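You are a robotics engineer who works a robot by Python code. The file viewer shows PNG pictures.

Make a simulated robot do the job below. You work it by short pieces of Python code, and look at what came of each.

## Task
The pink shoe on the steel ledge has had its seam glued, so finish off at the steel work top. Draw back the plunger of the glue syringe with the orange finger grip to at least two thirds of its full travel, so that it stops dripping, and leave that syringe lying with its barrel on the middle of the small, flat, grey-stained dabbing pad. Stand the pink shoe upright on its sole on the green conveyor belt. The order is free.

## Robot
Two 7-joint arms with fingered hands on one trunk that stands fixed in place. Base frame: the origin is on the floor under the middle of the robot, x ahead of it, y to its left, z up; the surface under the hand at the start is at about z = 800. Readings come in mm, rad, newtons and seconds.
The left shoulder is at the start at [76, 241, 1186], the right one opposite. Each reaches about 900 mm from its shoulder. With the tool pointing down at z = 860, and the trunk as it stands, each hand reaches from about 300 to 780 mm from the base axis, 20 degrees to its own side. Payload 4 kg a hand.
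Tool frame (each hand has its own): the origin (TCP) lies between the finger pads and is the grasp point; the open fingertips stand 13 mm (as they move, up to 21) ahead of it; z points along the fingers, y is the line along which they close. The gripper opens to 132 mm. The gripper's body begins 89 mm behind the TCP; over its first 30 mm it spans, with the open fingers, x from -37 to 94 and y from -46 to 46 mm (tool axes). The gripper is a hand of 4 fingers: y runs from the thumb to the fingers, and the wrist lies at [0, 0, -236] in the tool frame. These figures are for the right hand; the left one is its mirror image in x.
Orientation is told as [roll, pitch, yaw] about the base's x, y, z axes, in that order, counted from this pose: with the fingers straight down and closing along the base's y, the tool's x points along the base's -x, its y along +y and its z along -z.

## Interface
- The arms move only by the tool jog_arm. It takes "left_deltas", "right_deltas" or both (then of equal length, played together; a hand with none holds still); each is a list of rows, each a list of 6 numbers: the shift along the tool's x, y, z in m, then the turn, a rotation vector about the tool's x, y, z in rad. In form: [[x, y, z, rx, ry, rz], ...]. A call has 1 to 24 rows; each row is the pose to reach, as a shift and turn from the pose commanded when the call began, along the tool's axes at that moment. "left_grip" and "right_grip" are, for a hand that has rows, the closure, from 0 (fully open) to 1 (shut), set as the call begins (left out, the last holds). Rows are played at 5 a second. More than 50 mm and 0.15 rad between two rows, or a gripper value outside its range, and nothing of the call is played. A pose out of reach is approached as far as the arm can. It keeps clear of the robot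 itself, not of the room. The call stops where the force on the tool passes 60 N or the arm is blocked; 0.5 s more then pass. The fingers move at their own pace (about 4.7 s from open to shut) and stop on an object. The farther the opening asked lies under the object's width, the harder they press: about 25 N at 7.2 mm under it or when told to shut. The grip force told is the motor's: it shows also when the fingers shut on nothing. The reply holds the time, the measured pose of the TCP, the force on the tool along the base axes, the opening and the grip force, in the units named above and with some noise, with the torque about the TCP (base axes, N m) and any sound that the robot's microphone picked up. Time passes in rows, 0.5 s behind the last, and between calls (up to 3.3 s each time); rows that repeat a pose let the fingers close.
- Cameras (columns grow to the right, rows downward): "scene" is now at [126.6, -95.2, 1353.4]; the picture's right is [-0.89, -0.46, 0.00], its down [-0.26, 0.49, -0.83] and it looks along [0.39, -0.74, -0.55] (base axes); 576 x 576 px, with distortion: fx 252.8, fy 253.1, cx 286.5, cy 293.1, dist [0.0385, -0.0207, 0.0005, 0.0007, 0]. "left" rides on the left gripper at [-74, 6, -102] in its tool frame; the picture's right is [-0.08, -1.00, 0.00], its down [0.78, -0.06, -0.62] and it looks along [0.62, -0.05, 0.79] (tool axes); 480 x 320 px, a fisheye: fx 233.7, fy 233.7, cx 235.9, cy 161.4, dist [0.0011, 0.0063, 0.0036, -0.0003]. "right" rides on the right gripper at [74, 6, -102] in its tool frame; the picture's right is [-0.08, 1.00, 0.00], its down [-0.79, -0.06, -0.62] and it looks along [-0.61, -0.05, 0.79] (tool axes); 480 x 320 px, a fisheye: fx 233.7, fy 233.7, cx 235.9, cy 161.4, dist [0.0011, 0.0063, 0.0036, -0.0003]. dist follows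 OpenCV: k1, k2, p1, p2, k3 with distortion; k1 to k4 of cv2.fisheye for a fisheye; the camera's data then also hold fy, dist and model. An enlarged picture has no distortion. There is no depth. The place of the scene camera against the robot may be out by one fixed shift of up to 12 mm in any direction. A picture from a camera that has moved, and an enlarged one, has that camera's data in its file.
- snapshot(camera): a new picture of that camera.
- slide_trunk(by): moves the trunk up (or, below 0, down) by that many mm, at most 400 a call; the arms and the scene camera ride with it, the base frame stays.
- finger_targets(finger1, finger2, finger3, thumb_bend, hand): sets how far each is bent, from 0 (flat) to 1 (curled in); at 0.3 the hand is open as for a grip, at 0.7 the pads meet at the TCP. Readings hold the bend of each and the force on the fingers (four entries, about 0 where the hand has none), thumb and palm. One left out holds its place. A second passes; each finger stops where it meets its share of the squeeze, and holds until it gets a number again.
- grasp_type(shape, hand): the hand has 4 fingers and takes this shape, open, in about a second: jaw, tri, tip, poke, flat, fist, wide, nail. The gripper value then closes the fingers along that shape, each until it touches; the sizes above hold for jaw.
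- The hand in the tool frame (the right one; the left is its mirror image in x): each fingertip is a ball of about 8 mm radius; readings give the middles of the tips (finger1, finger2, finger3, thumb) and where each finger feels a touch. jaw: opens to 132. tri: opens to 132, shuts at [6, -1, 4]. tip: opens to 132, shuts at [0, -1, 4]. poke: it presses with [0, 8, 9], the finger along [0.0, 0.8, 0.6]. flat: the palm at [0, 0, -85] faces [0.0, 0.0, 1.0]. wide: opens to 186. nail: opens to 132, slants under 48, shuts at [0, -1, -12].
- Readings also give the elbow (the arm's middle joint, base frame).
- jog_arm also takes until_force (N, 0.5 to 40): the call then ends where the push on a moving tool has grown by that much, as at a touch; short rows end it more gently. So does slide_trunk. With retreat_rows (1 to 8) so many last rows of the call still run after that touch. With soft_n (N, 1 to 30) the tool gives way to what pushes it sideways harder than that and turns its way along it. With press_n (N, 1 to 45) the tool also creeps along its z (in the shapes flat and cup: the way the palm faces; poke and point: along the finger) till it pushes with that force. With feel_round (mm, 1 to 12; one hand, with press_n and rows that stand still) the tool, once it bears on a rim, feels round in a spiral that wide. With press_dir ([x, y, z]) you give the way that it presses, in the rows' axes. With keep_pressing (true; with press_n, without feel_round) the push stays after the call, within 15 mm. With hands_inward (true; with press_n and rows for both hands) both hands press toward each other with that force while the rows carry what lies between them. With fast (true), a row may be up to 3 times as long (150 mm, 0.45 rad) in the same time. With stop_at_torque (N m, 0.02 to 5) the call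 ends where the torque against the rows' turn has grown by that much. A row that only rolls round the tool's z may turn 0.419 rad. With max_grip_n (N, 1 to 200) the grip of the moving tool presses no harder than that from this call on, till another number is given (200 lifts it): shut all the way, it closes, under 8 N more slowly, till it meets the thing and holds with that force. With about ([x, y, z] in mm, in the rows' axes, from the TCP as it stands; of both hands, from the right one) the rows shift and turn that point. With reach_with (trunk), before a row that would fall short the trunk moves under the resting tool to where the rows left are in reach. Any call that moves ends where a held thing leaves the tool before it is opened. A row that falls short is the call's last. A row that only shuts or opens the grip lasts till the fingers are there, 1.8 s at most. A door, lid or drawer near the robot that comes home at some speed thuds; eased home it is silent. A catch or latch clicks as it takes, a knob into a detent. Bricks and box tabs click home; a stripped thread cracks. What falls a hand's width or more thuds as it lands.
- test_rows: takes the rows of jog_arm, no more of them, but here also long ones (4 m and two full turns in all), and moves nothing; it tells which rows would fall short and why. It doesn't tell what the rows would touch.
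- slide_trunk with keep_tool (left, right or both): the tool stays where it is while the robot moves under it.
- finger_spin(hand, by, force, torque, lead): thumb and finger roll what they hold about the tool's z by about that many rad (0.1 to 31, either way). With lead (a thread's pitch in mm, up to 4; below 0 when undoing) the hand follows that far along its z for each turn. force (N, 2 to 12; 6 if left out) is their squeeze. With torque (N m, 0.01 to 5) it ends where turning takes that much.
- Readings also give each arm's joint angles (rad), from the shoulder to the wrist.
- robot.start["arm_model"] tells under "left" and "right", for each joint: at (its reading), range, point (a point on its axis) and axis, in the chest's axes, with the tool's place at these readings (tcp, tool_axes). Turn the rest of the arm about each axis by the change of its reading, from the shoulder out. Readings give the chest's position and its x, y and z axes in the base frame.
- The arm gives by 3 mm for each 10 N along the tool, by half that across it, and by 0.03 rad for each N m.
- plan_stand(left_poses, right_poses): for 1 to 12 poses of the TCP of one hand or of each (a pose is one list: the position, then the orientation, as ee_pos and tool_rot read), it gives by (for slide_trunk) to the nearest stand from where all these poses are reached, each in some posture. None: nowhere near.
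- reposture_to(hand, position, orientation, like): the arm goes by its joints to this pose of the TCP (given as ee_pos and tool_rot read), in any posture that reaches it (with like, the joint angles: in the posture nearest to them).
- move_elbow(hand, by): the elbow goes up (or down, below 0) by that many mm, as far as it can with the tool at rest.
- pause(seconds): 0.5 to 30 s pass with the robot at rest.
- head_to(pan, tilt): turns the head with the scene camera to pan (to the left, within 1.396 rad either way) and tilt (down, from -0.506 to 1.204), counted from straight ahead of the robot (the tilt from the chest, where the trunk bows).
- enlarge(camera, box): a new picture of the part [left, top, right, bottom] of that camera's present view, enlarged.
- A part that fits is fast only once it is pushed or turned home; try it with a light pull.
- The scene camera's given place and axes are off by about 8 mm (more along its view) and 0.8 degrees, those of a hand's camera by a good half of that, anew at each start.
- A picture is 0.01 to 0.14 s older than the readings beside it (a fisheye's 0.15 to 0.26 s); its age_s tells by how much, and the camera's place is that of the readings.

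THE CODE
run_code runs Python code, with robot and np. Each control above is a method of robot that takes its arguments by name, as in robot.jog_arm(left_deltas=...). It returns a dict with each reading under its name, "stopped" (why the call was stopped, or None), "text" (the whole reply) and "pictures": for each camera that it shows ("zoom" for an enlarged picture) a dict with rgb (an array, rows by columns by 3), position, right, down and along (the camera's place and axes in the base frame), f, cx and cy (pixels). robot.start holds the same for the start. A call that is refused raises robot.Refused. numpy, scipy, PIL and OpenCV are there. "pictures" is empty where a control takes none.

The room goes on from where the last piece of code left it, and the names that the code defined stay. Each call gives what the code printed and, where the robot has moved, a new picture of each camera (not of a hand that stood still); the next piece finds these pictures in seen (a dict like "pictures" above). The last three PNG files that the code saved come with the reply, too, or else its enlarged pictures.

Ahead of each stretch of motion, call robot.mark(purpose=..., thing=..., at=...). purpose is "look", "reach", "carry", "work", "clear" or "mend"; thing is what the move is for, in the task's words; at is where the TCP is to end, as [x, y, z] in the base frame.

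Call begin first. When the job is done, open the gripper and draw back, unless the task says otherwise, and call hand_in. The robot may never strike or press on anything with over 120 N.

Request:
begin()

```text
The code runs in /workdir/runs/start0.
time_s: 0.0
left_ee_pos: [457.8, -40.0, 1099.0]
left_tool_rot: [0.001, -0.001, 0.003]
left_force: [-0.4, -0.3, -0.5]
left_ft_torque: [0.02, 0.0, 0.01]
left_width: 132.0
left_finger_force: 0.1
left_shape: jaw
left_bend: [0.3, 0.3, 0.3, 0.3]
left_finger forces: [0.1, 0.0, 0.0, 0.0, 0.0, 0.0]
left_fingertips: [[-23.2, 74.0, 4.9], [-1.0, 73.8, 5.6], [23.4, 73.8, 5.2], [0.3, -76.0, 4.1]]
left_joint angles: [2.311, 0.131, 1.255, 1.625, 2.206, 1.361, -0.248]
left_elbow: [356.1, 256.4, 1384.1]
right_ee_pos: [320.8, -458.3, 1064.2]
right_tool_rot: [-0.001, 0.001, 0.0]
right_force: [0.2, -0.8, 0.3]
right_ft_torque: [-0.01, -0.01, 0.02]
right_width: 131.8
right_finger_force: 0.0
right_shape: jaw
right_bend: [0.3, 0.3, 0.3, 0.3]
right_finger forces: [0.0, 0.0, 0.0, 0.0, 0.0, 0.0]
right_fingertips: [[23.2, 73.6, 5.3], [0.2, 73.7, 5.4], [-22.5, 73.5, 5.5], [0.0, -74.7, 4.4]]
right_joint angles: [2.545, -0.29, -1.185, 2.231, -2.26, 1.07, -0.016]
right_elbow: [303.3, -170.6, 1439.4]
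trunk travel left (down, up): [-199.0, 152.0]
chest position: [56.1, -0.2, 1187.5]
chest axes: [[0.995, 0.0, -0.0994], [0.0, 1.0, 0.0], [0.0994, 0.0, 0.995]]
head pan, tilt: [-1.087, 0.585]
at 0 s; pictures: scene, right, left
```

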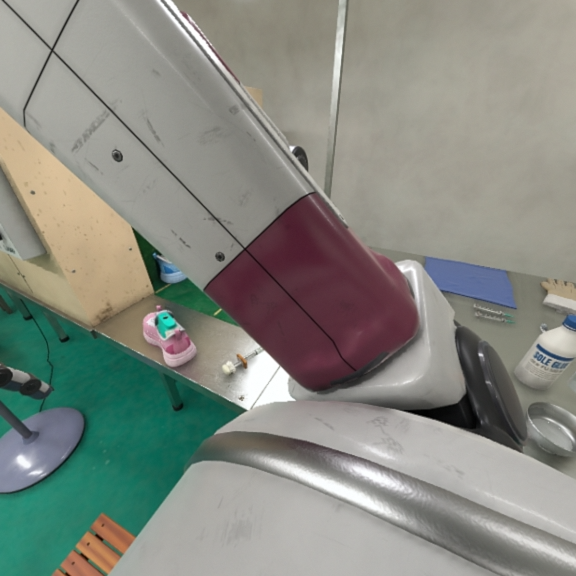

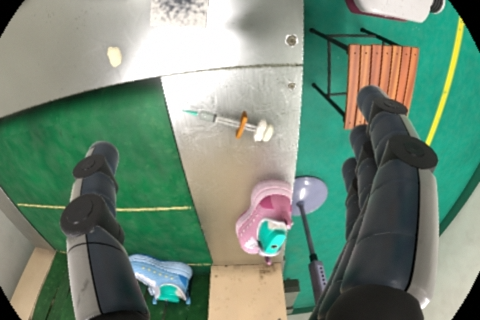

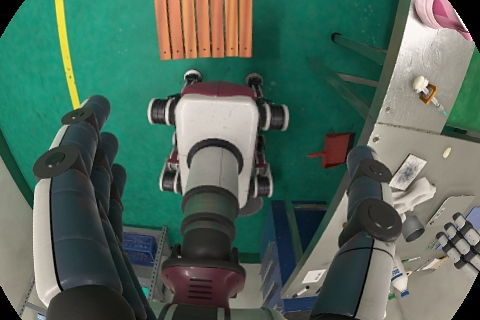

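```python
import numpy as np, cv2
from PIL import Image
s=robot.start
print(s.keys())
for k,p in s['pictures'].items():
    print(k,{a:(b if a!='rgb' else b.shape) for a,b in p.items()})
print(s['arm_model'])
def save(p,name,sc=1):
    im=Image.fromarray(np.array(p['rgb']).astype(np.uint8))
    if sc!=1: im=im.resize((int(im.width*sc),int(im.height*sc)),Image.LANCZOS)
    im.save(name)
save(s['pictures']['right'],'r.png',2.5)
save(s['pictures']['left'],'l.png',2.5)
save(s['pictures']['scene'],'s.png',2)
```

```text
dict_keys(['stopped', 'text', 'time_s', 'left_ee_pos', 'left_tool_rot', 'left_force', 'left_ft_torque', 'left_width', 'left_finger_force', 'left_shape', 'left_bend', 'left_finger forces', 'left_fingertips', 'left_joint angles', 'left_elbow', 'right_ee_pos', 'right_tool_rot', 'right_force', 'right_ft_torque', 'right_width', 'right_finger_force', 'right_shape', 'right_bend', 'right_finger forces', 'right_fingertips', 'right_joint angles', 'right_elbow', 'trunk travel left (down, up)', 'chest position', 'chest axes', 'head pan, tilt', 'pictures', 'arm_model'])
scene {'position': array([ 126.6,  -95.2, 1353.4]), 'right': array([-0.8854, -0.4649,  0.    ]), 'down': array([-0.2564,  0.4884, -0.8341]), 'along': array([ 0.3878, -0.7385, -0.5516]), 'f': 252.8, 'cx': 286.5, 'cy': 293.1, 'fy': 253.1, 'dist': array([ 0.0385, -0.0207,  0.0005,  0.0007,  0.    ]), 'model': 'radial', 'age_s': 0.021, 'rgb': (576, 576, 3)}
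right {'position': array([ 247. , -451.4, 1167.3]), 'right': array([ 0.078 ,  0.997 , -0.0011]), 'down': array([ 0.7855, -0.0607,  0.6158]), 'along': array([ 0.6138, -0.0489, -0.7879]), 'f': 233.7, 'cx': 235.9, 'cy': 161.4, 'fy': 233.7, 'dist': array([ 0.0011,  0.0063,  0.0036, -0.0003]), 'model': 'fisheye', 'age_s': 0.17, 'rgb': (320, 480, 3)}
left {'position': array([ 532.6,  -35.3, 1201.3]), 'right': array([ 7.77e-02, -9.97e-01,  6.00e-04]), 'down': array([-0.7861, -0.061 ,  0.6151]), 'along': array([-0.6131, -0.0483, -0.7885]), 'f': 233.7, 'cx': 235.9, 'cy': 161.4, 'fy': 233.7, 'dist': array([ 0.0011,  0.0063,  0.0036, -0.0003]), 'model': 'fisheye', 'age_s': 0.241, 'rgb': (320, 480, 3)}
{'left': {'at': [2.31082, 0.13125, 1.25402, 1.6256, 2.20679, 1.36118, -0.24853], 'range': [[-1.15192, 2.96706], [-0.40143, 2.56563], [-2.56563, 2.56563], [0.03491, 2.51327], [-2.86234, 2.86234], [-2.00713, 2.00713], [-3.00197, 3.00197]], 'point': [[20.0, 170.2, 0.0], [20.0, 241.2, 0.0], [95.4, 254.7, 68.8], [280.4, 257.4, 225.0], [329.7, 163.8, 226.5], [386.0, -40.4, 187.2], [391.5, -40.4, 132.5]], 'axis': [[0.0, -1.0, 0.0], [-0.6743, 0.0, 0.7385], [-0.7321, -0.1309, -0.6685], [0.6107, 0.3088, -0.7292], [-0.2613, 0.9478, 0.1825], [0.9641, 0.2471, 0.0974], [-0.1006, 0.0002, 0.9949]], 'slides': [False, False, False, False, False, False, False], 'tcp': [409.7, -40.5, -47.9], 'tool_axes': [[-0.9949, -0.0011, -0.1006], [-0.0011, 1.0, -0.0003], [0.1006, -0.0002, -0.9949]]}, 'right': {'at': [2.54417, -0.2906, -1.1849, 2.23001, -2.25968, 1.07006, -0.01518], 'range': [[-1.15192, 2.96706], [-0.40143, 2.56563], [-2.56563, 2.56563], [0.03491, 2.51327], [-2.86234, 2.86234], [-2.00713, 2.00713], [-3.00197, 3.00197]], 'point': [[20.0, -170.2, 0.0], [20.0, -241.2, 0.0], [75.5, -211.7, 81.6], [219.0,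 -169.9, 272.1], [244.0, -268.5, 242.7], [251.3, -457.4, 139.5], [256.7, -457.4, 84.8]], 'axis': [[0.0, -1.0, 0.0], [0.8267, 0.0, -0.5626], [0.539, 0.2865, 0.7921], [0.7053, 0.3606, -0.6104], [0.0339, -0.8772, -0.479], [0.995, -0.0157, 0.0991], [0.0991, -0.0001, -0.9951]], 'slides': [False, False, False, False, False, False, False], 'tcp': [274.7, -457.4, -95.7], 'tool_axes': [[-0.9951, 0.0005, -0.0991], [0.0006, 1.0, 0.0], [0.0991, -0.0001, -0.9951]]}}
at 0 s; pictures: r.png, l.png, s.png
```

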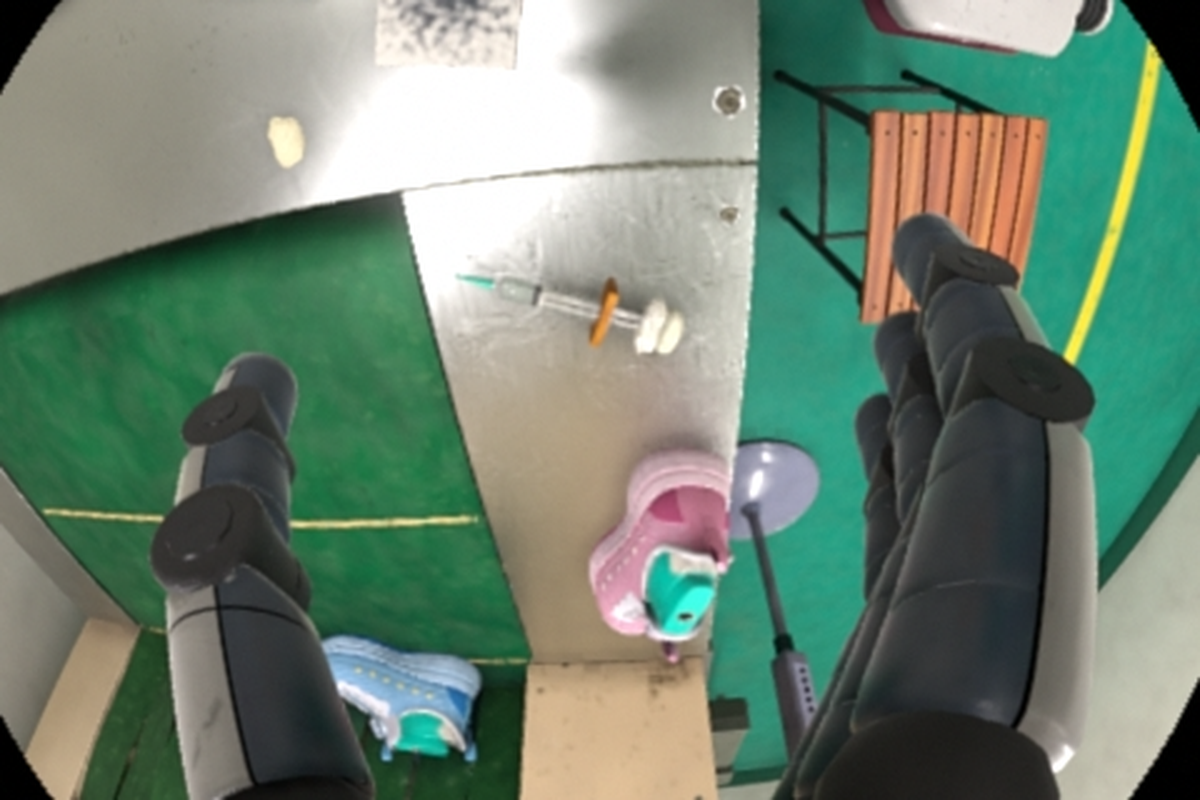

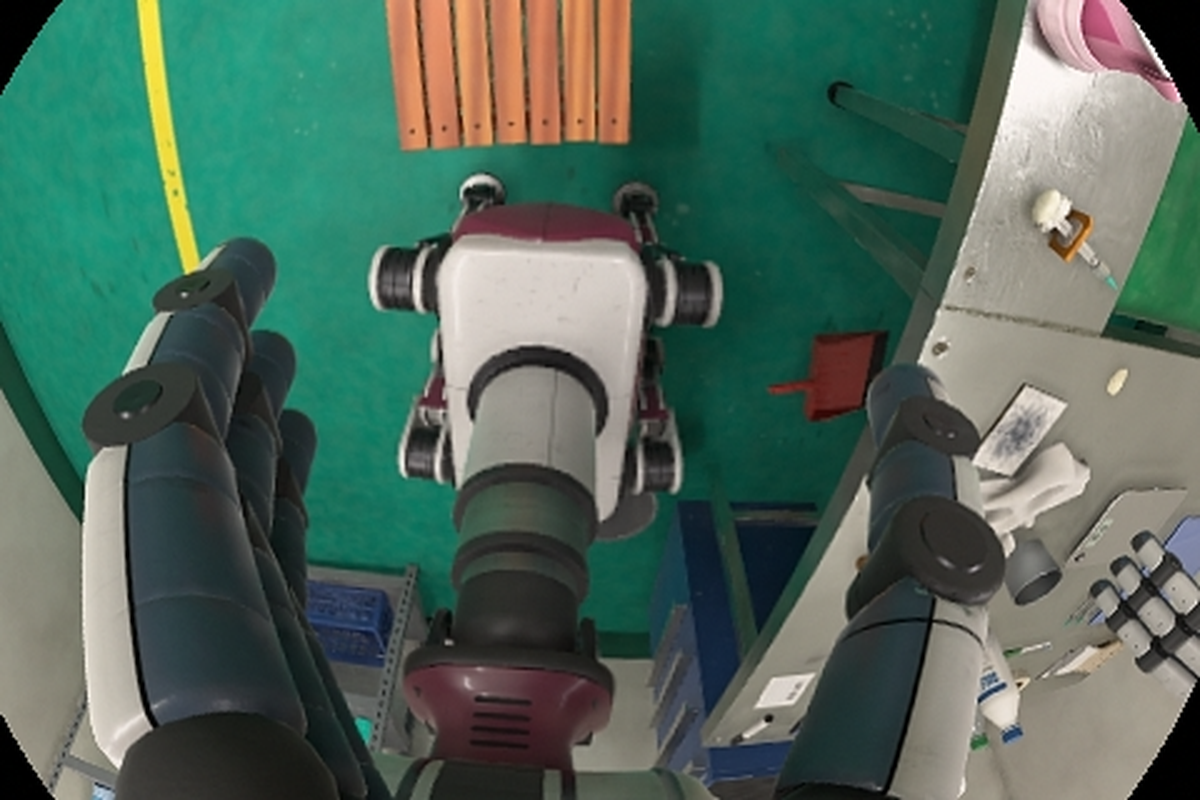

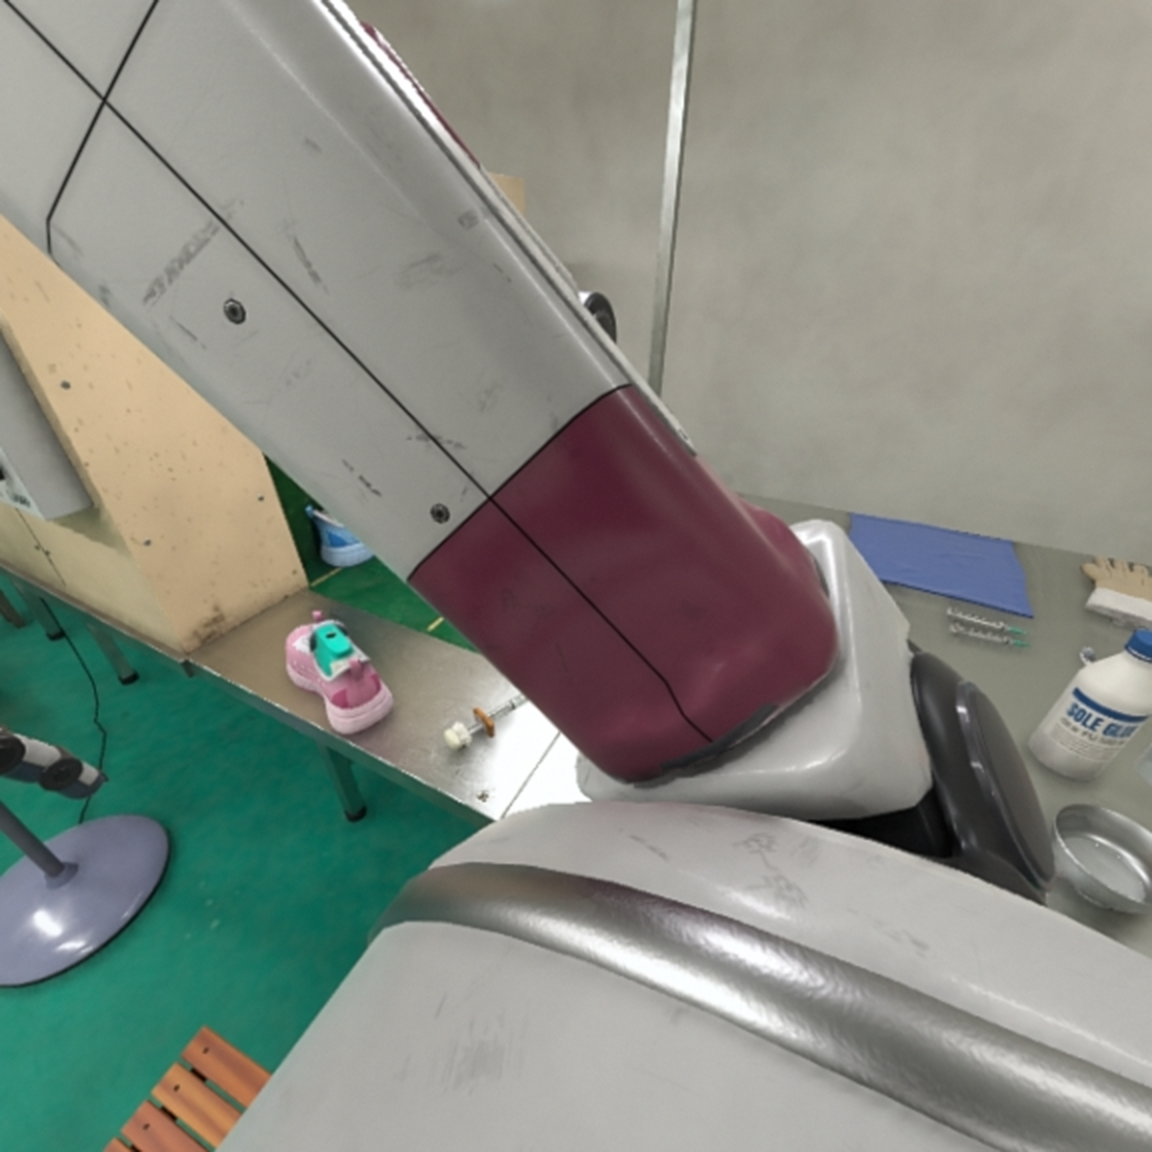

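```python
Z={}
def enl(cam,box,name,sc=1):
    r=robot.enlarge(camera=cam,box=box)
    p=r['pictures']['zoom']; Z[name]=p
    print(name,{a:(b if a!='rgb' else b.shape) for a,b in p.items()})
    save(p,name+'.png',sc)
    return p
enl('right',[175,70,285,180],'r_syr')
enl('scene',[210,330,270,390],'s_syr')
enl('left',[400,65,460,125],'l_syr')
```

```text
r_syr {'position': array([ 247. , -451.4, 1167.3]), 'right': array([ 0.078 ,  0.997 , -0.0011]), 'down': array([ 0.7855, -0.0607,  0.6158]), 'along': array([ 0.6138, -0.0489, -0.7879]), 'f': 948.6, 'cx': 266.5, 'cy': 401.4, 'age_s': 0.17, 'rgb': (480, 480, 3)}
s_syr {'position': array([ 126.6,  -95.2, 1353.4]), 'right': array([-0.8854, -0.4649,  0.    ]), 'down': array([-0.2564,  0.4884, -0.8341]), 'along': array([ 0.3878, -0.7385, -0.5516]), 'f': 2432.9, 'cx': 733.7, 'cy': -351.9, 'age_s': 0.021, 'rgb': (576, 576, 3)}
l_syr {'position': array([ 532.6,  -35.3, 1201.3]), 'right': array([ 7.77e-02, -9.97e-01,  6.00e-04]), 'down': array([-0.7861, -0.061 ,  0.6151]), 'along': array([-0.6131, -0.0483, -0.7885]), 'f': 703.6, 'cx': -599.5, 'cy': 538.3, 'age_s': 0.241, 'rgb': (480, 480, 3)}
at 0 s; pictures: r_syr.png, s_syr.png, l_syr.png
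```

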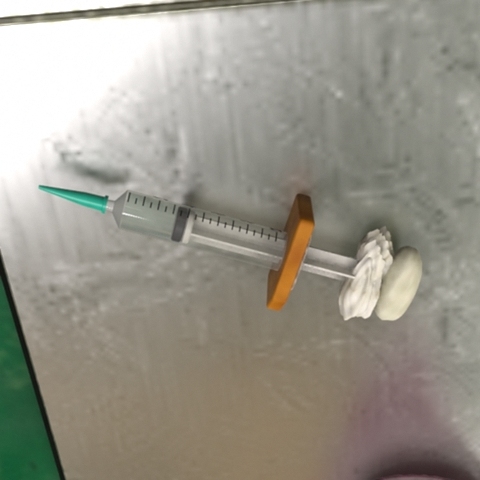

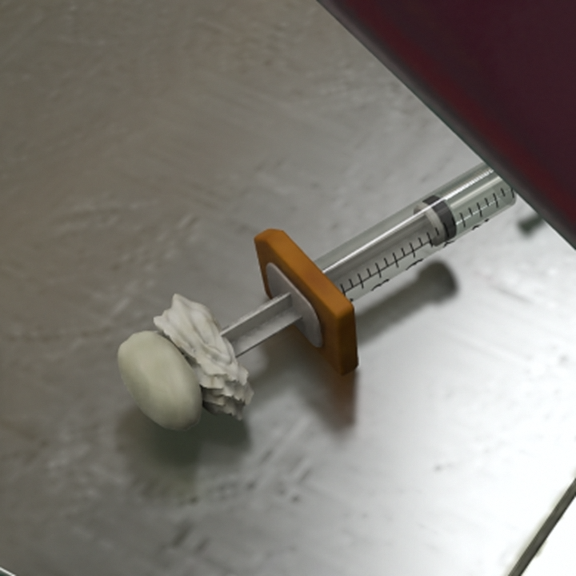

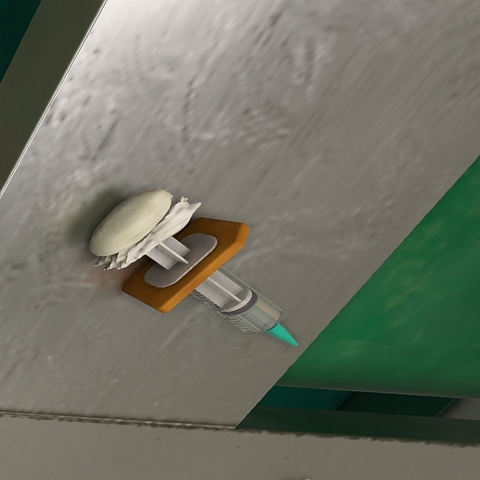

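```python
def ray(p,u,v):
    f=p['f'];fy=p.get('fy',f)
    if 'model' in p and p.get('dist') is not None:
        K=np.array([[f,0,p['cx']],[0,fy,p['cy']],[0,0,1]],float)
        pt=np.array([[[u,v]]],float)
        if p['model']=='fisheye':
            x=(u-p['cx'])/f;y=(v-p['cy'])/fy;td=np.hypot(x,y);th=td;k=p['dist']
            for i in range(20):
                th=td/(1+k[0]*th**2+k[1]*th**4+k[2]*th**6+k[3]*th**8)
            d=np.array([x/max(td,1e-9)*np.sin(th),y/max(td,1e-9)*np.sin(th),np.cos(th)])
        else:
            q=cv2.undistortPoints(pt,K,np.array(p['dist'],float))[0,0]; d=np.array([q[0],q[1],1])
    else:
        d=np.array([(u-p['cx'])/f,(v-p['cy'])/fy,1])
    w=d[0]*np.array(p['right'])+d[1]*np.array(p['down'])+d[2]*np.array(p['along'])
    return np.array(p['position'],float),w/np.linalg.norm(w)
def onz(p,u,v,z):
    o,d=ray(p,u,v); return o+d*(z-o[2])/d[2]
def tri(*obs):
    A=np.zeros((3,3));b=np.zeros(3);rs=[ray(*o) for o in obs]
    for o,d in rs:
        M=np.eye(3)-np.outer(d,d);A+=M;b+=M@o
    X=np.linalg.solve(A,b)
    return X.round(1),[round(float(np.linalg.norm(np.cross(X-o,d))),1) for o,d in rs]
def proj(p,X):
    v=np.array(X,float)-p['position'];d=np.array([v@p['right'],v@p['down'],v@p['along']])
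    f=p['f'];fy=p.get('fy',f)
    if p.get('model')=='fisheye':
        r=np.hypot(d[0],d[1]);th=np.arctan2(r,d[2]);k=p['dist']
        td=th*(1+k[0]*th**2+k[1]*th**4+k[2]*th**6+k[3]*th**8)
        return np.array([p['cx']+f*td*d[0]/r,p['cy']+fy*td*d[1]/r])
    x,y=d[0]/d[2],d[1]/d[2]
    if p.get('model')=='radial':
        k1,k2,p1,p2,k3=p['dist'];r2=x*x+y*y;g=1+k1*r2+k2*r2**2+k3*r2**3
        x,y=x*g+2*p1*x*y+p2*(r2+2*x*x),y*g+p1*(r2+2*y*y)+2*p2*x*y
    return np.array([p['cx']+f*x,p['cy']+fy*y])
R_,S_,L_=Z['r_syr'],Z['s_syr'],Z['l_syr']
print('tip',tri((R_,39,187),(L_,298,346)))
print('piston',tri((R_,181,224),(S_,438,219),(L_,243,302)))
print('grip',tri((R_,290,252),(S_,306,300),(L_,186,264)))
print('knob',tri((R_,399,284),(S_,160,380),(L_,131,223)))
print('wad',tri((R_,366,274),(S_,203,355),(L_,146,235)))
for n,a,b,c in [('piston',(181,224),(438,219),(243,302)),('grip',(290,252),(306,300),(186,264)),('knob',(399,284),(160,380),(131,223))]:
    print(n,'RS',tri((R_,*a),(S_,*b)),'RL',tri((R_,*a),(L_,*c)),'SL',tri((S_,*b),(L_,*c)))
enl('right',[215,170,315,270],'r_shoe')
enl('scene',[130,295,210,375],'s_shoe')
enl('left',[375,135,455,215],'l_pad')
```

```text
tip (array([ 409.4, -558.3,  814.6]), [3.8, 3.8])
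piston (array([ 432.6, -501.5,  818.6]), [7.2, 5.0, 3.1])
grip (array([ 449.2, -457.9,  817.5]), [6.7, 4.9, 2.2])
knob (array([ 466.3, -413.1,  820. ]), [6.4, 4.7, 1.8])
wad (array([ 461.5, -426.5,  818.5]), [6.6, 5.3, 1.5])
piston RS (array([ 431.7, -500.5,  817.8]), [6.0, 6.0]) RL (array([ 430.5, -503.7,  816. ]), [4.7, 4.7]) SL (array([ 435.4, -497.8,  824.1]), [0.6, 0.6])
grip RS (array([ 447.6, -456.8,  818.3]), [5.8, 5.8]) RL (array([ 447.2, -459.4,  814.5]), [4.1, 4.1]) SL (array([ 451.6, -455.1,  822.4]), [0.3, 0.3])
knob RS (array([ 463.1, -411.9,  823.6]), [5.4, 5.4]) RL (array([ 464.8, -413.6,  816.7]), [3.9, 3.9]) SL (array([ 468.8, -412.3,  823.3]), [1.2, 1.2])
r_shoe {'position': array([ 247. , -451.4, 1167.3]), 'right': array([ 0.078 ,  0.997 , -0.0011]), 'down': array([ 0.7855, -0.0607,  0.6158]), 'along': array([ 0.6138, -0.0489, -0.7879]), 'f': 986.9, 'cx': 99.7, 'cy': -36.4, 'age_s': 0.17, 'rgb': (480, 480, 3)}
s_shoe {'position': array([ 126.6,  -95.2, 1353.4]), 'right': array([-0.8854, -0.4649,  0.    ]), 'down': array([-0.2564,  0.4884, -0.8341]), 'along': array([ 0.3878, -0.7385, -0.5516]), 'f': 1834.6, 'cx': 1125.8, 'cy': -13.5, 'age_s': 0.021, 'rgb': (576, 576, 3)}
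l_pad {'position': array([ 532.6,  -35.3, 1201.3]), 'right': array([ 7.77e-02, -9.97e-01,  6.00e-04]), 'down': array([-0.7861, -0.061 ,  0.6151]), 'along': array([-0.6131, -0.0483, -0.7885]), 'f': 684.4, 'cx': -463.4, 'cy': 180.1, 'age_s': 0.241, 'rgb': (480, 480, 3)}
at 0 s; pictures: r_shoe.png, s_shoe.png, l_pad.png
```

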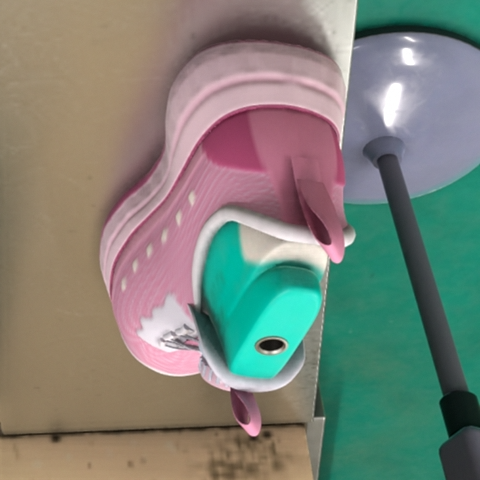

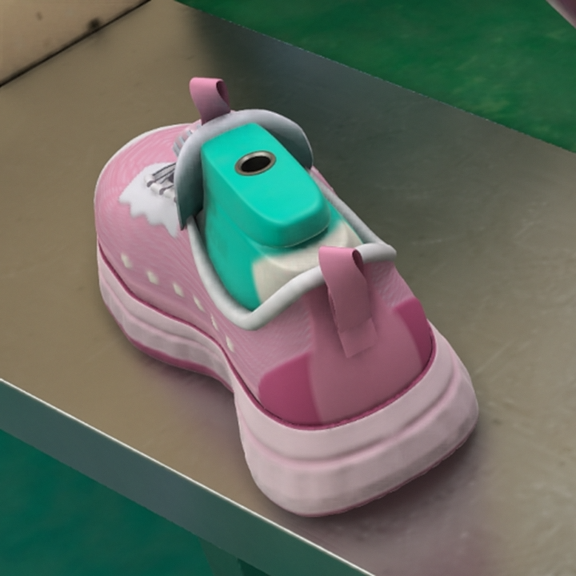

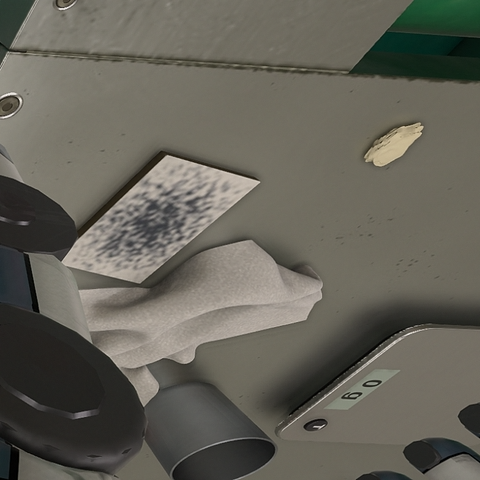

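```python
def projN(p,X):
    v=X-np.array(p['position']);d=np.stack([v@p['right'],v@p['down'],v@p['along']],-1)
    f=p['f'];fy=p.get('fy',f)
    if p.get('model')=='fisheye':
        r=np.hypot(d[...,0],d[...,1])+1e-9;th=np.arctan2(r,d[...,2]);k=p['dist']
        td=th*(1+k[0]*th**2+k[1]*th**4+k[2]*th**6+k[3]*th**8)
        u=p['cx']+f*td*d[...,0]/r;vv=p['cy']+fy*td*d[...,1]/r;bad=th>1.5
    else:
        x,y=d[...,0]/d[...,2],d[...,1]/d[...,2];bad=d[...,2]<=0
        if p.get('model')=='radial':
            k1,k2,p1,p2,k3=p['dist'];r2=x*x+y*y;g=1+k1*r2+k2*r2**2+k3*r2**3;bad|=r2>3
            x,y=x*g+2*p1*x*y+p2*(r2+2*x*x),y*g+p1*(r2+2*y*y)+2*p2*x*y
        u=p['cx']+f*x;vv=p['cy']+fy*y
    u=np.where(bad,-10,u);return u.astype(np.float32),vv.astype(np.float32)
def topview(p,xr,yr,z,name,ppm=1.0,grid=50):
    # picture: up=+x, left=+y
    xs=np.arange(xr[1],xr[0],-1/ppm);ys=np.arange(yr[1],yr[0],-1/ppm)
    X,Y=np.meshgrid(xs,ys,indexing='ij')
    u,v=projN(p,np.stack([X,Y,np.full_like(X,z)],-1))
    im=cv2.remap(np.array(p['rgb']).astype(np.uint8),u,v,cv2.INTER_CUBIC)
    ov=im.copy()
    for x in np.arange(np.ceil(xr[0]/grid)*grid,xr[1],grid):
        r=int(round((xr[1]-x)*ppm));cv2.line(ov,(0,r),(im.shape[1],r),(255,0,0),1)
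    for y in np.arange(np.ceil(yr[0]/grid)*grid,yr[1],grid):
        c=int(round((yr[1]-y)*ppm));cv2.line(ov,(c,0),(c,im.shape[0]),(255,0,0),1)
    im=cv2.addWeighted(im,0.7,ov,0.3,0)
    for x in np.arange(np.ceil(xr[0]/grid)*grid,xr[1],grid):
        r=int(round((xr[1]-x)*ppm));cv2.putText(im,str(int(x)),(2,r-2),0,0.4,(255,255,0),1)
    for y in np.arange(np.ceil(yr[0]/grid)*grid,yr[1],grid):
        c=int(round((yr[1]-y)*ppm));cv2.putText(im,str(int(y)),(c+2,12),0,0.4,(255,255,0),1)
    Image.fromarray(im).save(name);return im
P0=s['pictures']
topview(P0['right'],(100,950),(-1150,-200),800,'tr.png')
topview(P0['left'],(-200,750),(-1000,-200),800,'tl.png')
topview(P0['scene'],(-400,950),(-1150,-200),800,'ts.png',0.8);
```

```text
at 0 s; pictures: tr.png, tl.png, ts.png
```

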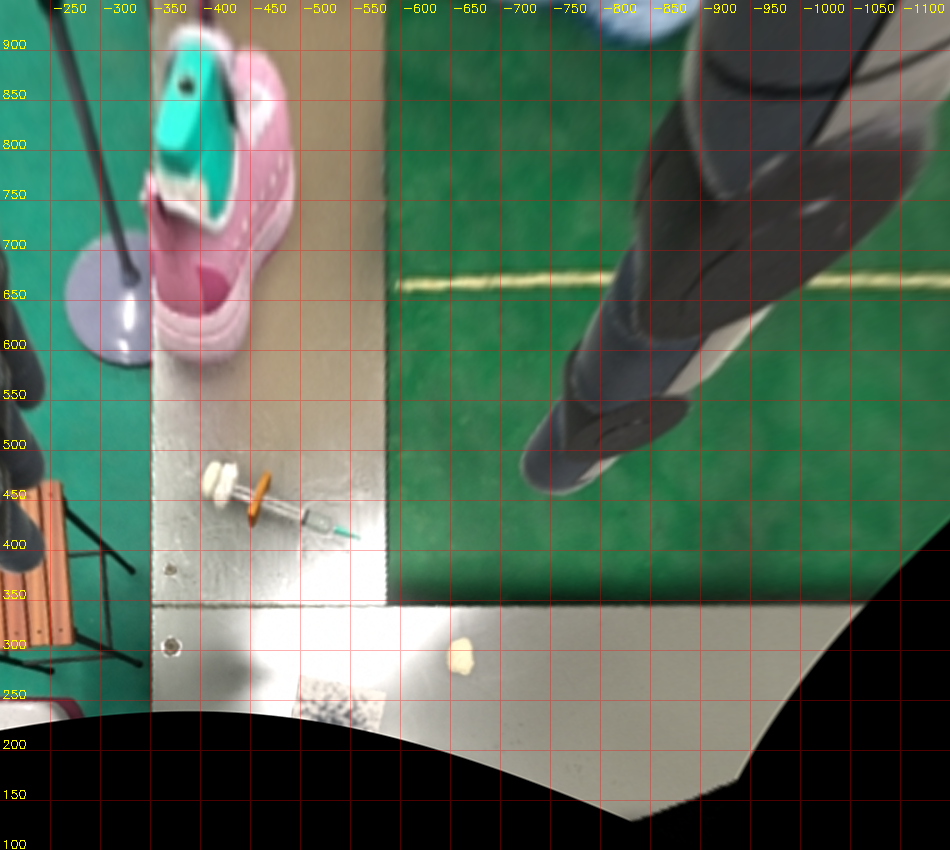

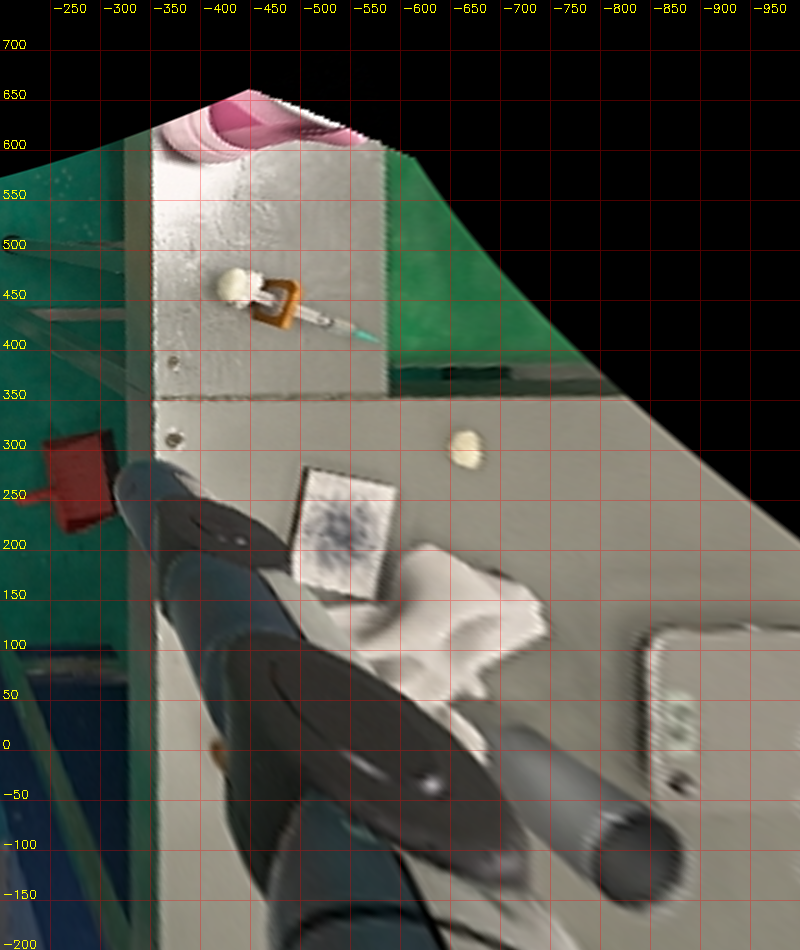

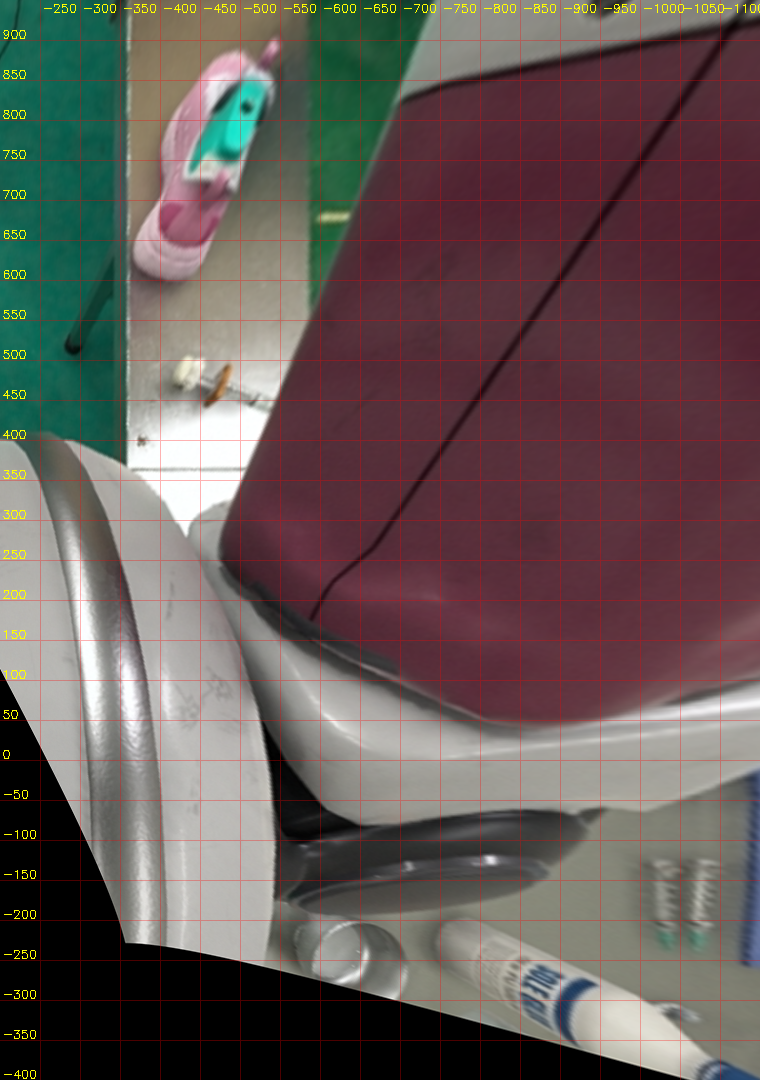

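```python
enl('right',[190,85,275,160],'r_syr2',2)
enl('right',[0,60,300,320],'r_belt',2)
enl('left',[290,180,420,310],'l_back',2);
```

```text
r_syr2 {'position': array([ 247. , -451.4, 1167.3]), 'right': array([ 0.078 ,  0.997 , -0.0011]), 'down': array([ 0.7855, -0.0607,  0.6158]), 'along': array([ 0.6138, -0.0489, -0.7879]), 'f': 1258.8, 'cx': 259.5, 'cy': 459.8, 'age_s': 0.17, 'rgb': (480, 480, 3)}
r_belt {'position': array([ 247. , -451.4, 1167.3]), 'right': array([ 0.078 ,  0.997 , -0.0011]), 'down': array([ 0.7855, -0.0607,  0.6158]), 'along': array([ 0.6138, -0.0489, -0.7879]), 'f': 166.2, 'cx': 356.3, 'cy': 123.3, 'age_s': 0.17, 'rgb': (480, 480, 3)}
l_back {'position': array([ 532.6,  -35.3, 1201.3]), 'right': array([ 7.77e-02, -9.97e-01,  6.00e-04]), 'down': array([-0.7861, -0.061 ,  0.6151]), 'along': array([-0.6131, -0.0483, -0.7885]), 'f': 489.9, 'cx': -116.0, 'cy': -20.4, 'age_s': 0.241, 'rgb': (480, 480, 3)}
at 0 s; pictures: r_syr2.png, r_belt.png, l_back.png
```

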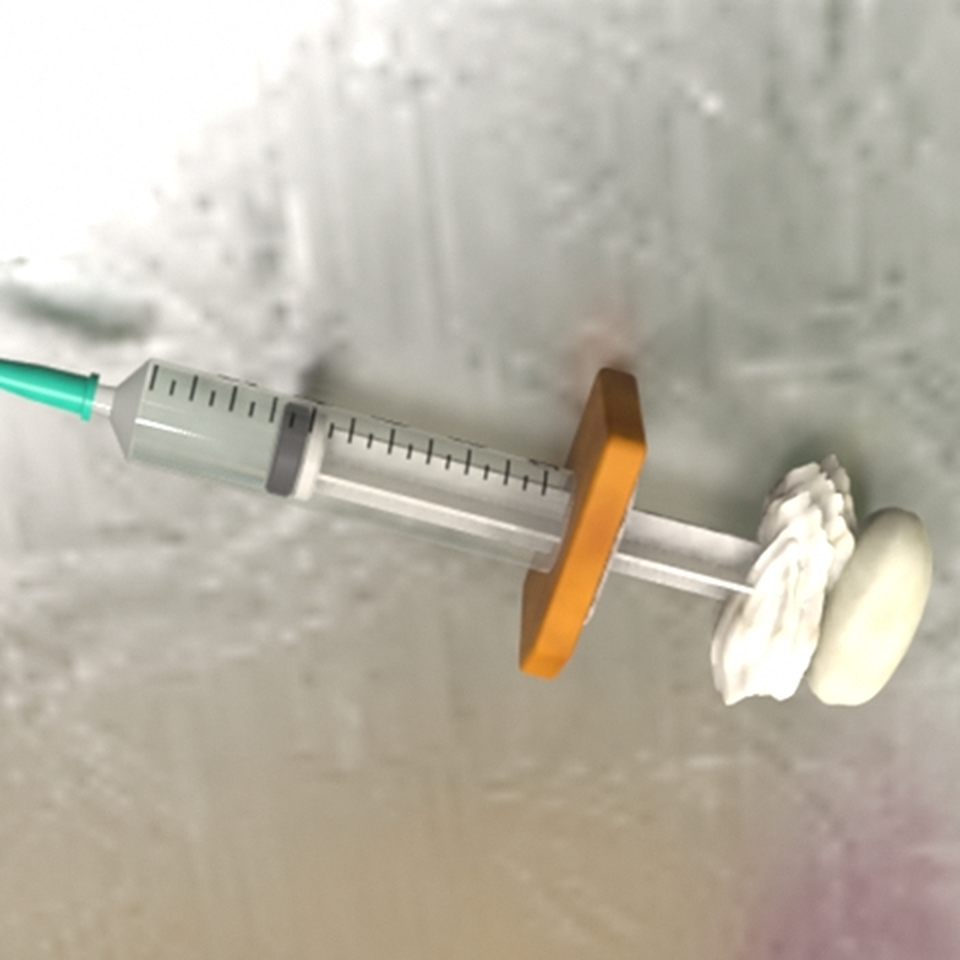

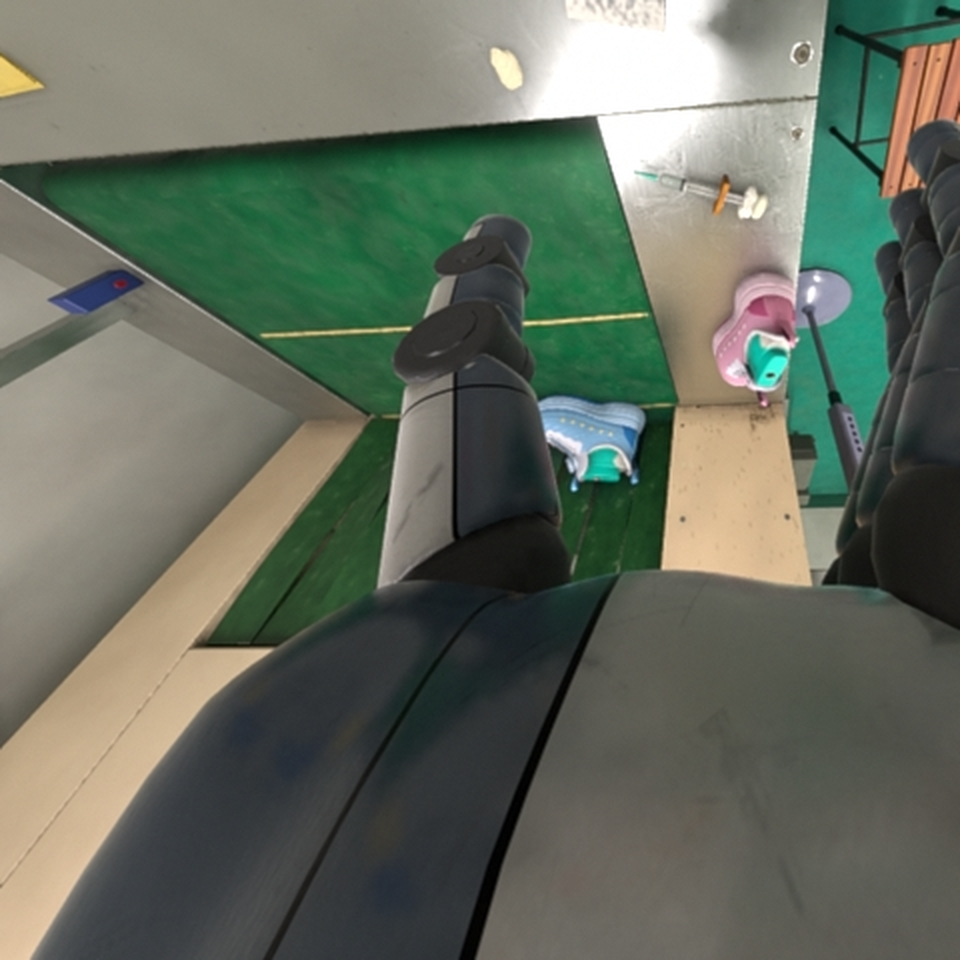

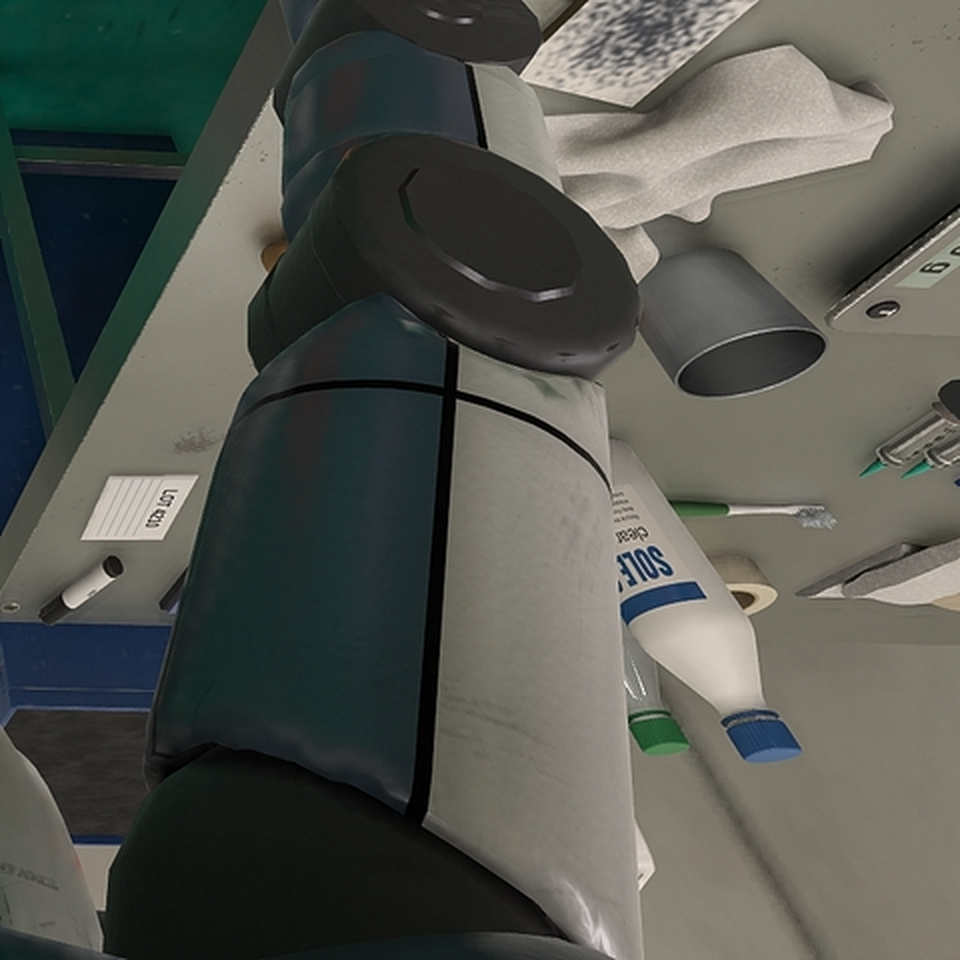

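```python
from scipy.spatial.transform import Rotation as Rot, Slerp
np.set_printoptions(suppress=True,precision=3)
p=Z['r_syr2']
pts={'barrel_front':(141,410),'piston_front':(277,448),'piston_back':(303,453),'grip_front':(565,521),'grip_back':(622,540),'wad_front':(748,567),'wad_mid':(785,580),'knob_mid':(871,607),'knob_end':(915,620)}
W={k:onz(p,v[0]/2,v[1]/2,818) for k,v in pts.items()}
a=W['knob_mid']-W['barrel_front'];a/=np.linalg.norm(a)
print('axis',a,np.degrees(np.arctan2(a[1],a[0])))
for k in W: print(k,W[k].round(1),round((W[k]-W['barrel_front'])@a,1))
print('tip',onz(R_,39,187,818),(onz(R_,39,187,818)-W['barrel_front'])@a)
print('scale 0..end',onz(p,154/2,377/2,822),onz(p,546/2,482/2,822))
print('orange top',onz(p,628/2,440/2,836),onz(p,537/2,675/2,836))
RS_,SS_=Z['r_shoe'],Z['s_shoe']
print('hole',tri((RS_,271,345),(SS_,256,162)))
print('heel loop top',tri((RS_,335,258),(SS_,340,250)))
print('tongue loop top',tri((RS_,252,433),(SS_,207,80)))
print('heel loop base',tri((RS_,305,158),(SS_,361,350)))
print('belt line end',tri((P0['right'],476/2.5,520/2.5),(P0['scene'],429/2,629/2)))
print('oven corner',tri((P0['right'],527/2.5,664/2.5),(P0['scene'],308/2,587/2)))
print('bolt',tri((P0['right'],729/2.5,213/2.5),(P0['scene'],484/2,796/2),(P0['left'],969/2.5,274/2.5)))
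```

```text
axis [0.364 0.931 0.   ] 68.64942021424517
barrel_front [ 416.6 -522.7  818. ] 0.0
piston_front [ 424.6 -503.   818. ] 21.3
piston_back [ 425.7 -499.1  818. ] 25.3
grip_front [ 440.6 -459.7  818. ] 67.4
grip_back [ 444.7 -451.   818. ] 77.0
wad_front [ 451.1 -431.3  818. ] 97.7
wad_mid [ 453.9 -425.5  818. ] 104.2
knob_mid [ 460.  -411.8  818. ] 119.1
knob_end [ 463.  -404.7  818. ] 126.8
tip [ 404.369 -554.774  818.   ] -34.314168019586525
scale 0..end [ 409.51  -519.061  822.   ] [ 431.468 -462.071  822.   ]
orange top [ 418.107 -449.267  836.   ] [ 457.27 -465.42  836.  ]
hole (array([ 647. , -408.5,  932.3]), [1.2, 1.2])
heel loop top (array([ 579.2, -386.2,  936.4]), [0.6, 0.6])
tongue loop top (array([ 676.9, -418.6,  954.1]), [0.2, 0.2])
heel loop base (array([ 587.8, -388.5,  881.3]), [2.8, 2.8])
belt line end (array([ 675.4, -598.4,  797.3]), [2.6, 2.6])
oven corner (array([ 981.9, -595.7,  797.3]), [1.3, 1.3])
bolt (array([ 386.5, -371. ,  805.6]), [8.0, 7.2, 2.1])
at 0 s; pictures: none, as the robot has not moved
```

```python
R0=np.diag([-1.,1,-1])
def rpy2R(r): return Rot.from_euler('xyz',r).as_matrix()@R0
def R2rpy(R): return Rot.from_matrix(R@R0.T).as_euler('xyz')
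def meas(r,h): return np.array(r[h+'_ee_pos'],float),rpy2R(r[h+'_tool_rot'])
def drawball(im,p,C,rad,sc,col=(255,0,0)):
    o=np.array(p['position']);d=C-o;D=np.linalg.norm(d);d/=D
    e1=np.cross(d,[0.3,0.5,0.8]);e1/=np.linalg.norm(e1);e2=np.cross(d,e1)
    al=np.arcsin(rad/D)
    for t in np.linspace(0,2*np.pi,60):
        q=proj(p,o+100*(np.cos(al)*d+np.sin(al)*(np.cos(t)*e1+np.sin(t)*e2)))*sc
        cv2.circle(im,(int(q[0]),int(q[1])),1,col,-1)
ims=[]
for h,boxes in [('right',[[70,130,150,210],[330,75,430,175]]),('left',[[330,130,410,210],[60,85,150,175]])]:
    P,R=meas(s,h)
    row=[]
    for i,b in enumerate(boxes):
        p=robot.enlarge(camera=h,box=b)['pictures']['zoom'];Z[f'{h}_tip{i}']=p
        im=np.array(p['rgb']).astype(np.uint8).copy()
        for t in [[23,73.7,5.3],[0,73.7,5.3],[-23,73.7,5.3],[0,-75.6,4.2]]:
            drawball(im,p,P+R@np.array(t),8,1)
        row.append(im)
    ims.append(np.hstack(row))
Image.fromarray(np.vstack(ims)).save('tips.png')
# keep sharp pictures of fixed marks for later calibration
enl('right',[235,20,315,100],'r0_bolts',2)
enl('right',[95,0,215,90],'r0_pad',2);
```

```text
r0_bolts {'position': array([ 247. , -451.4, 1167.3]), 'right': array([ 0.078,  0.997, -0.001]), 'down': array([ 0.785, -0.061,  0.616]), 'along': array([ 0.614, -0.049, -0.788]), 'f': 1058.4, 'cx': 28.2, 'cy': 764.7, 'age_s': 0.17, 'rgb': (480, 480, 3)}
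r0_pad {'position': array([ 247. , -451.4, 1167.3]), 'right': array([ 0.078,  0.997, -0.001]), 'down': array([ 0.785, -0.061,  0.616]), 'along': array([ 0.614, -0.049, -0.788]), 'f': 636.7, 'cx': 538.7, 'cy': 649.1, 'age_s': 0.17, 'rgb': (480, 480, 3)}
at 0 s; pictures: tips.png, r0_bolts.png, r0_pad.png
```

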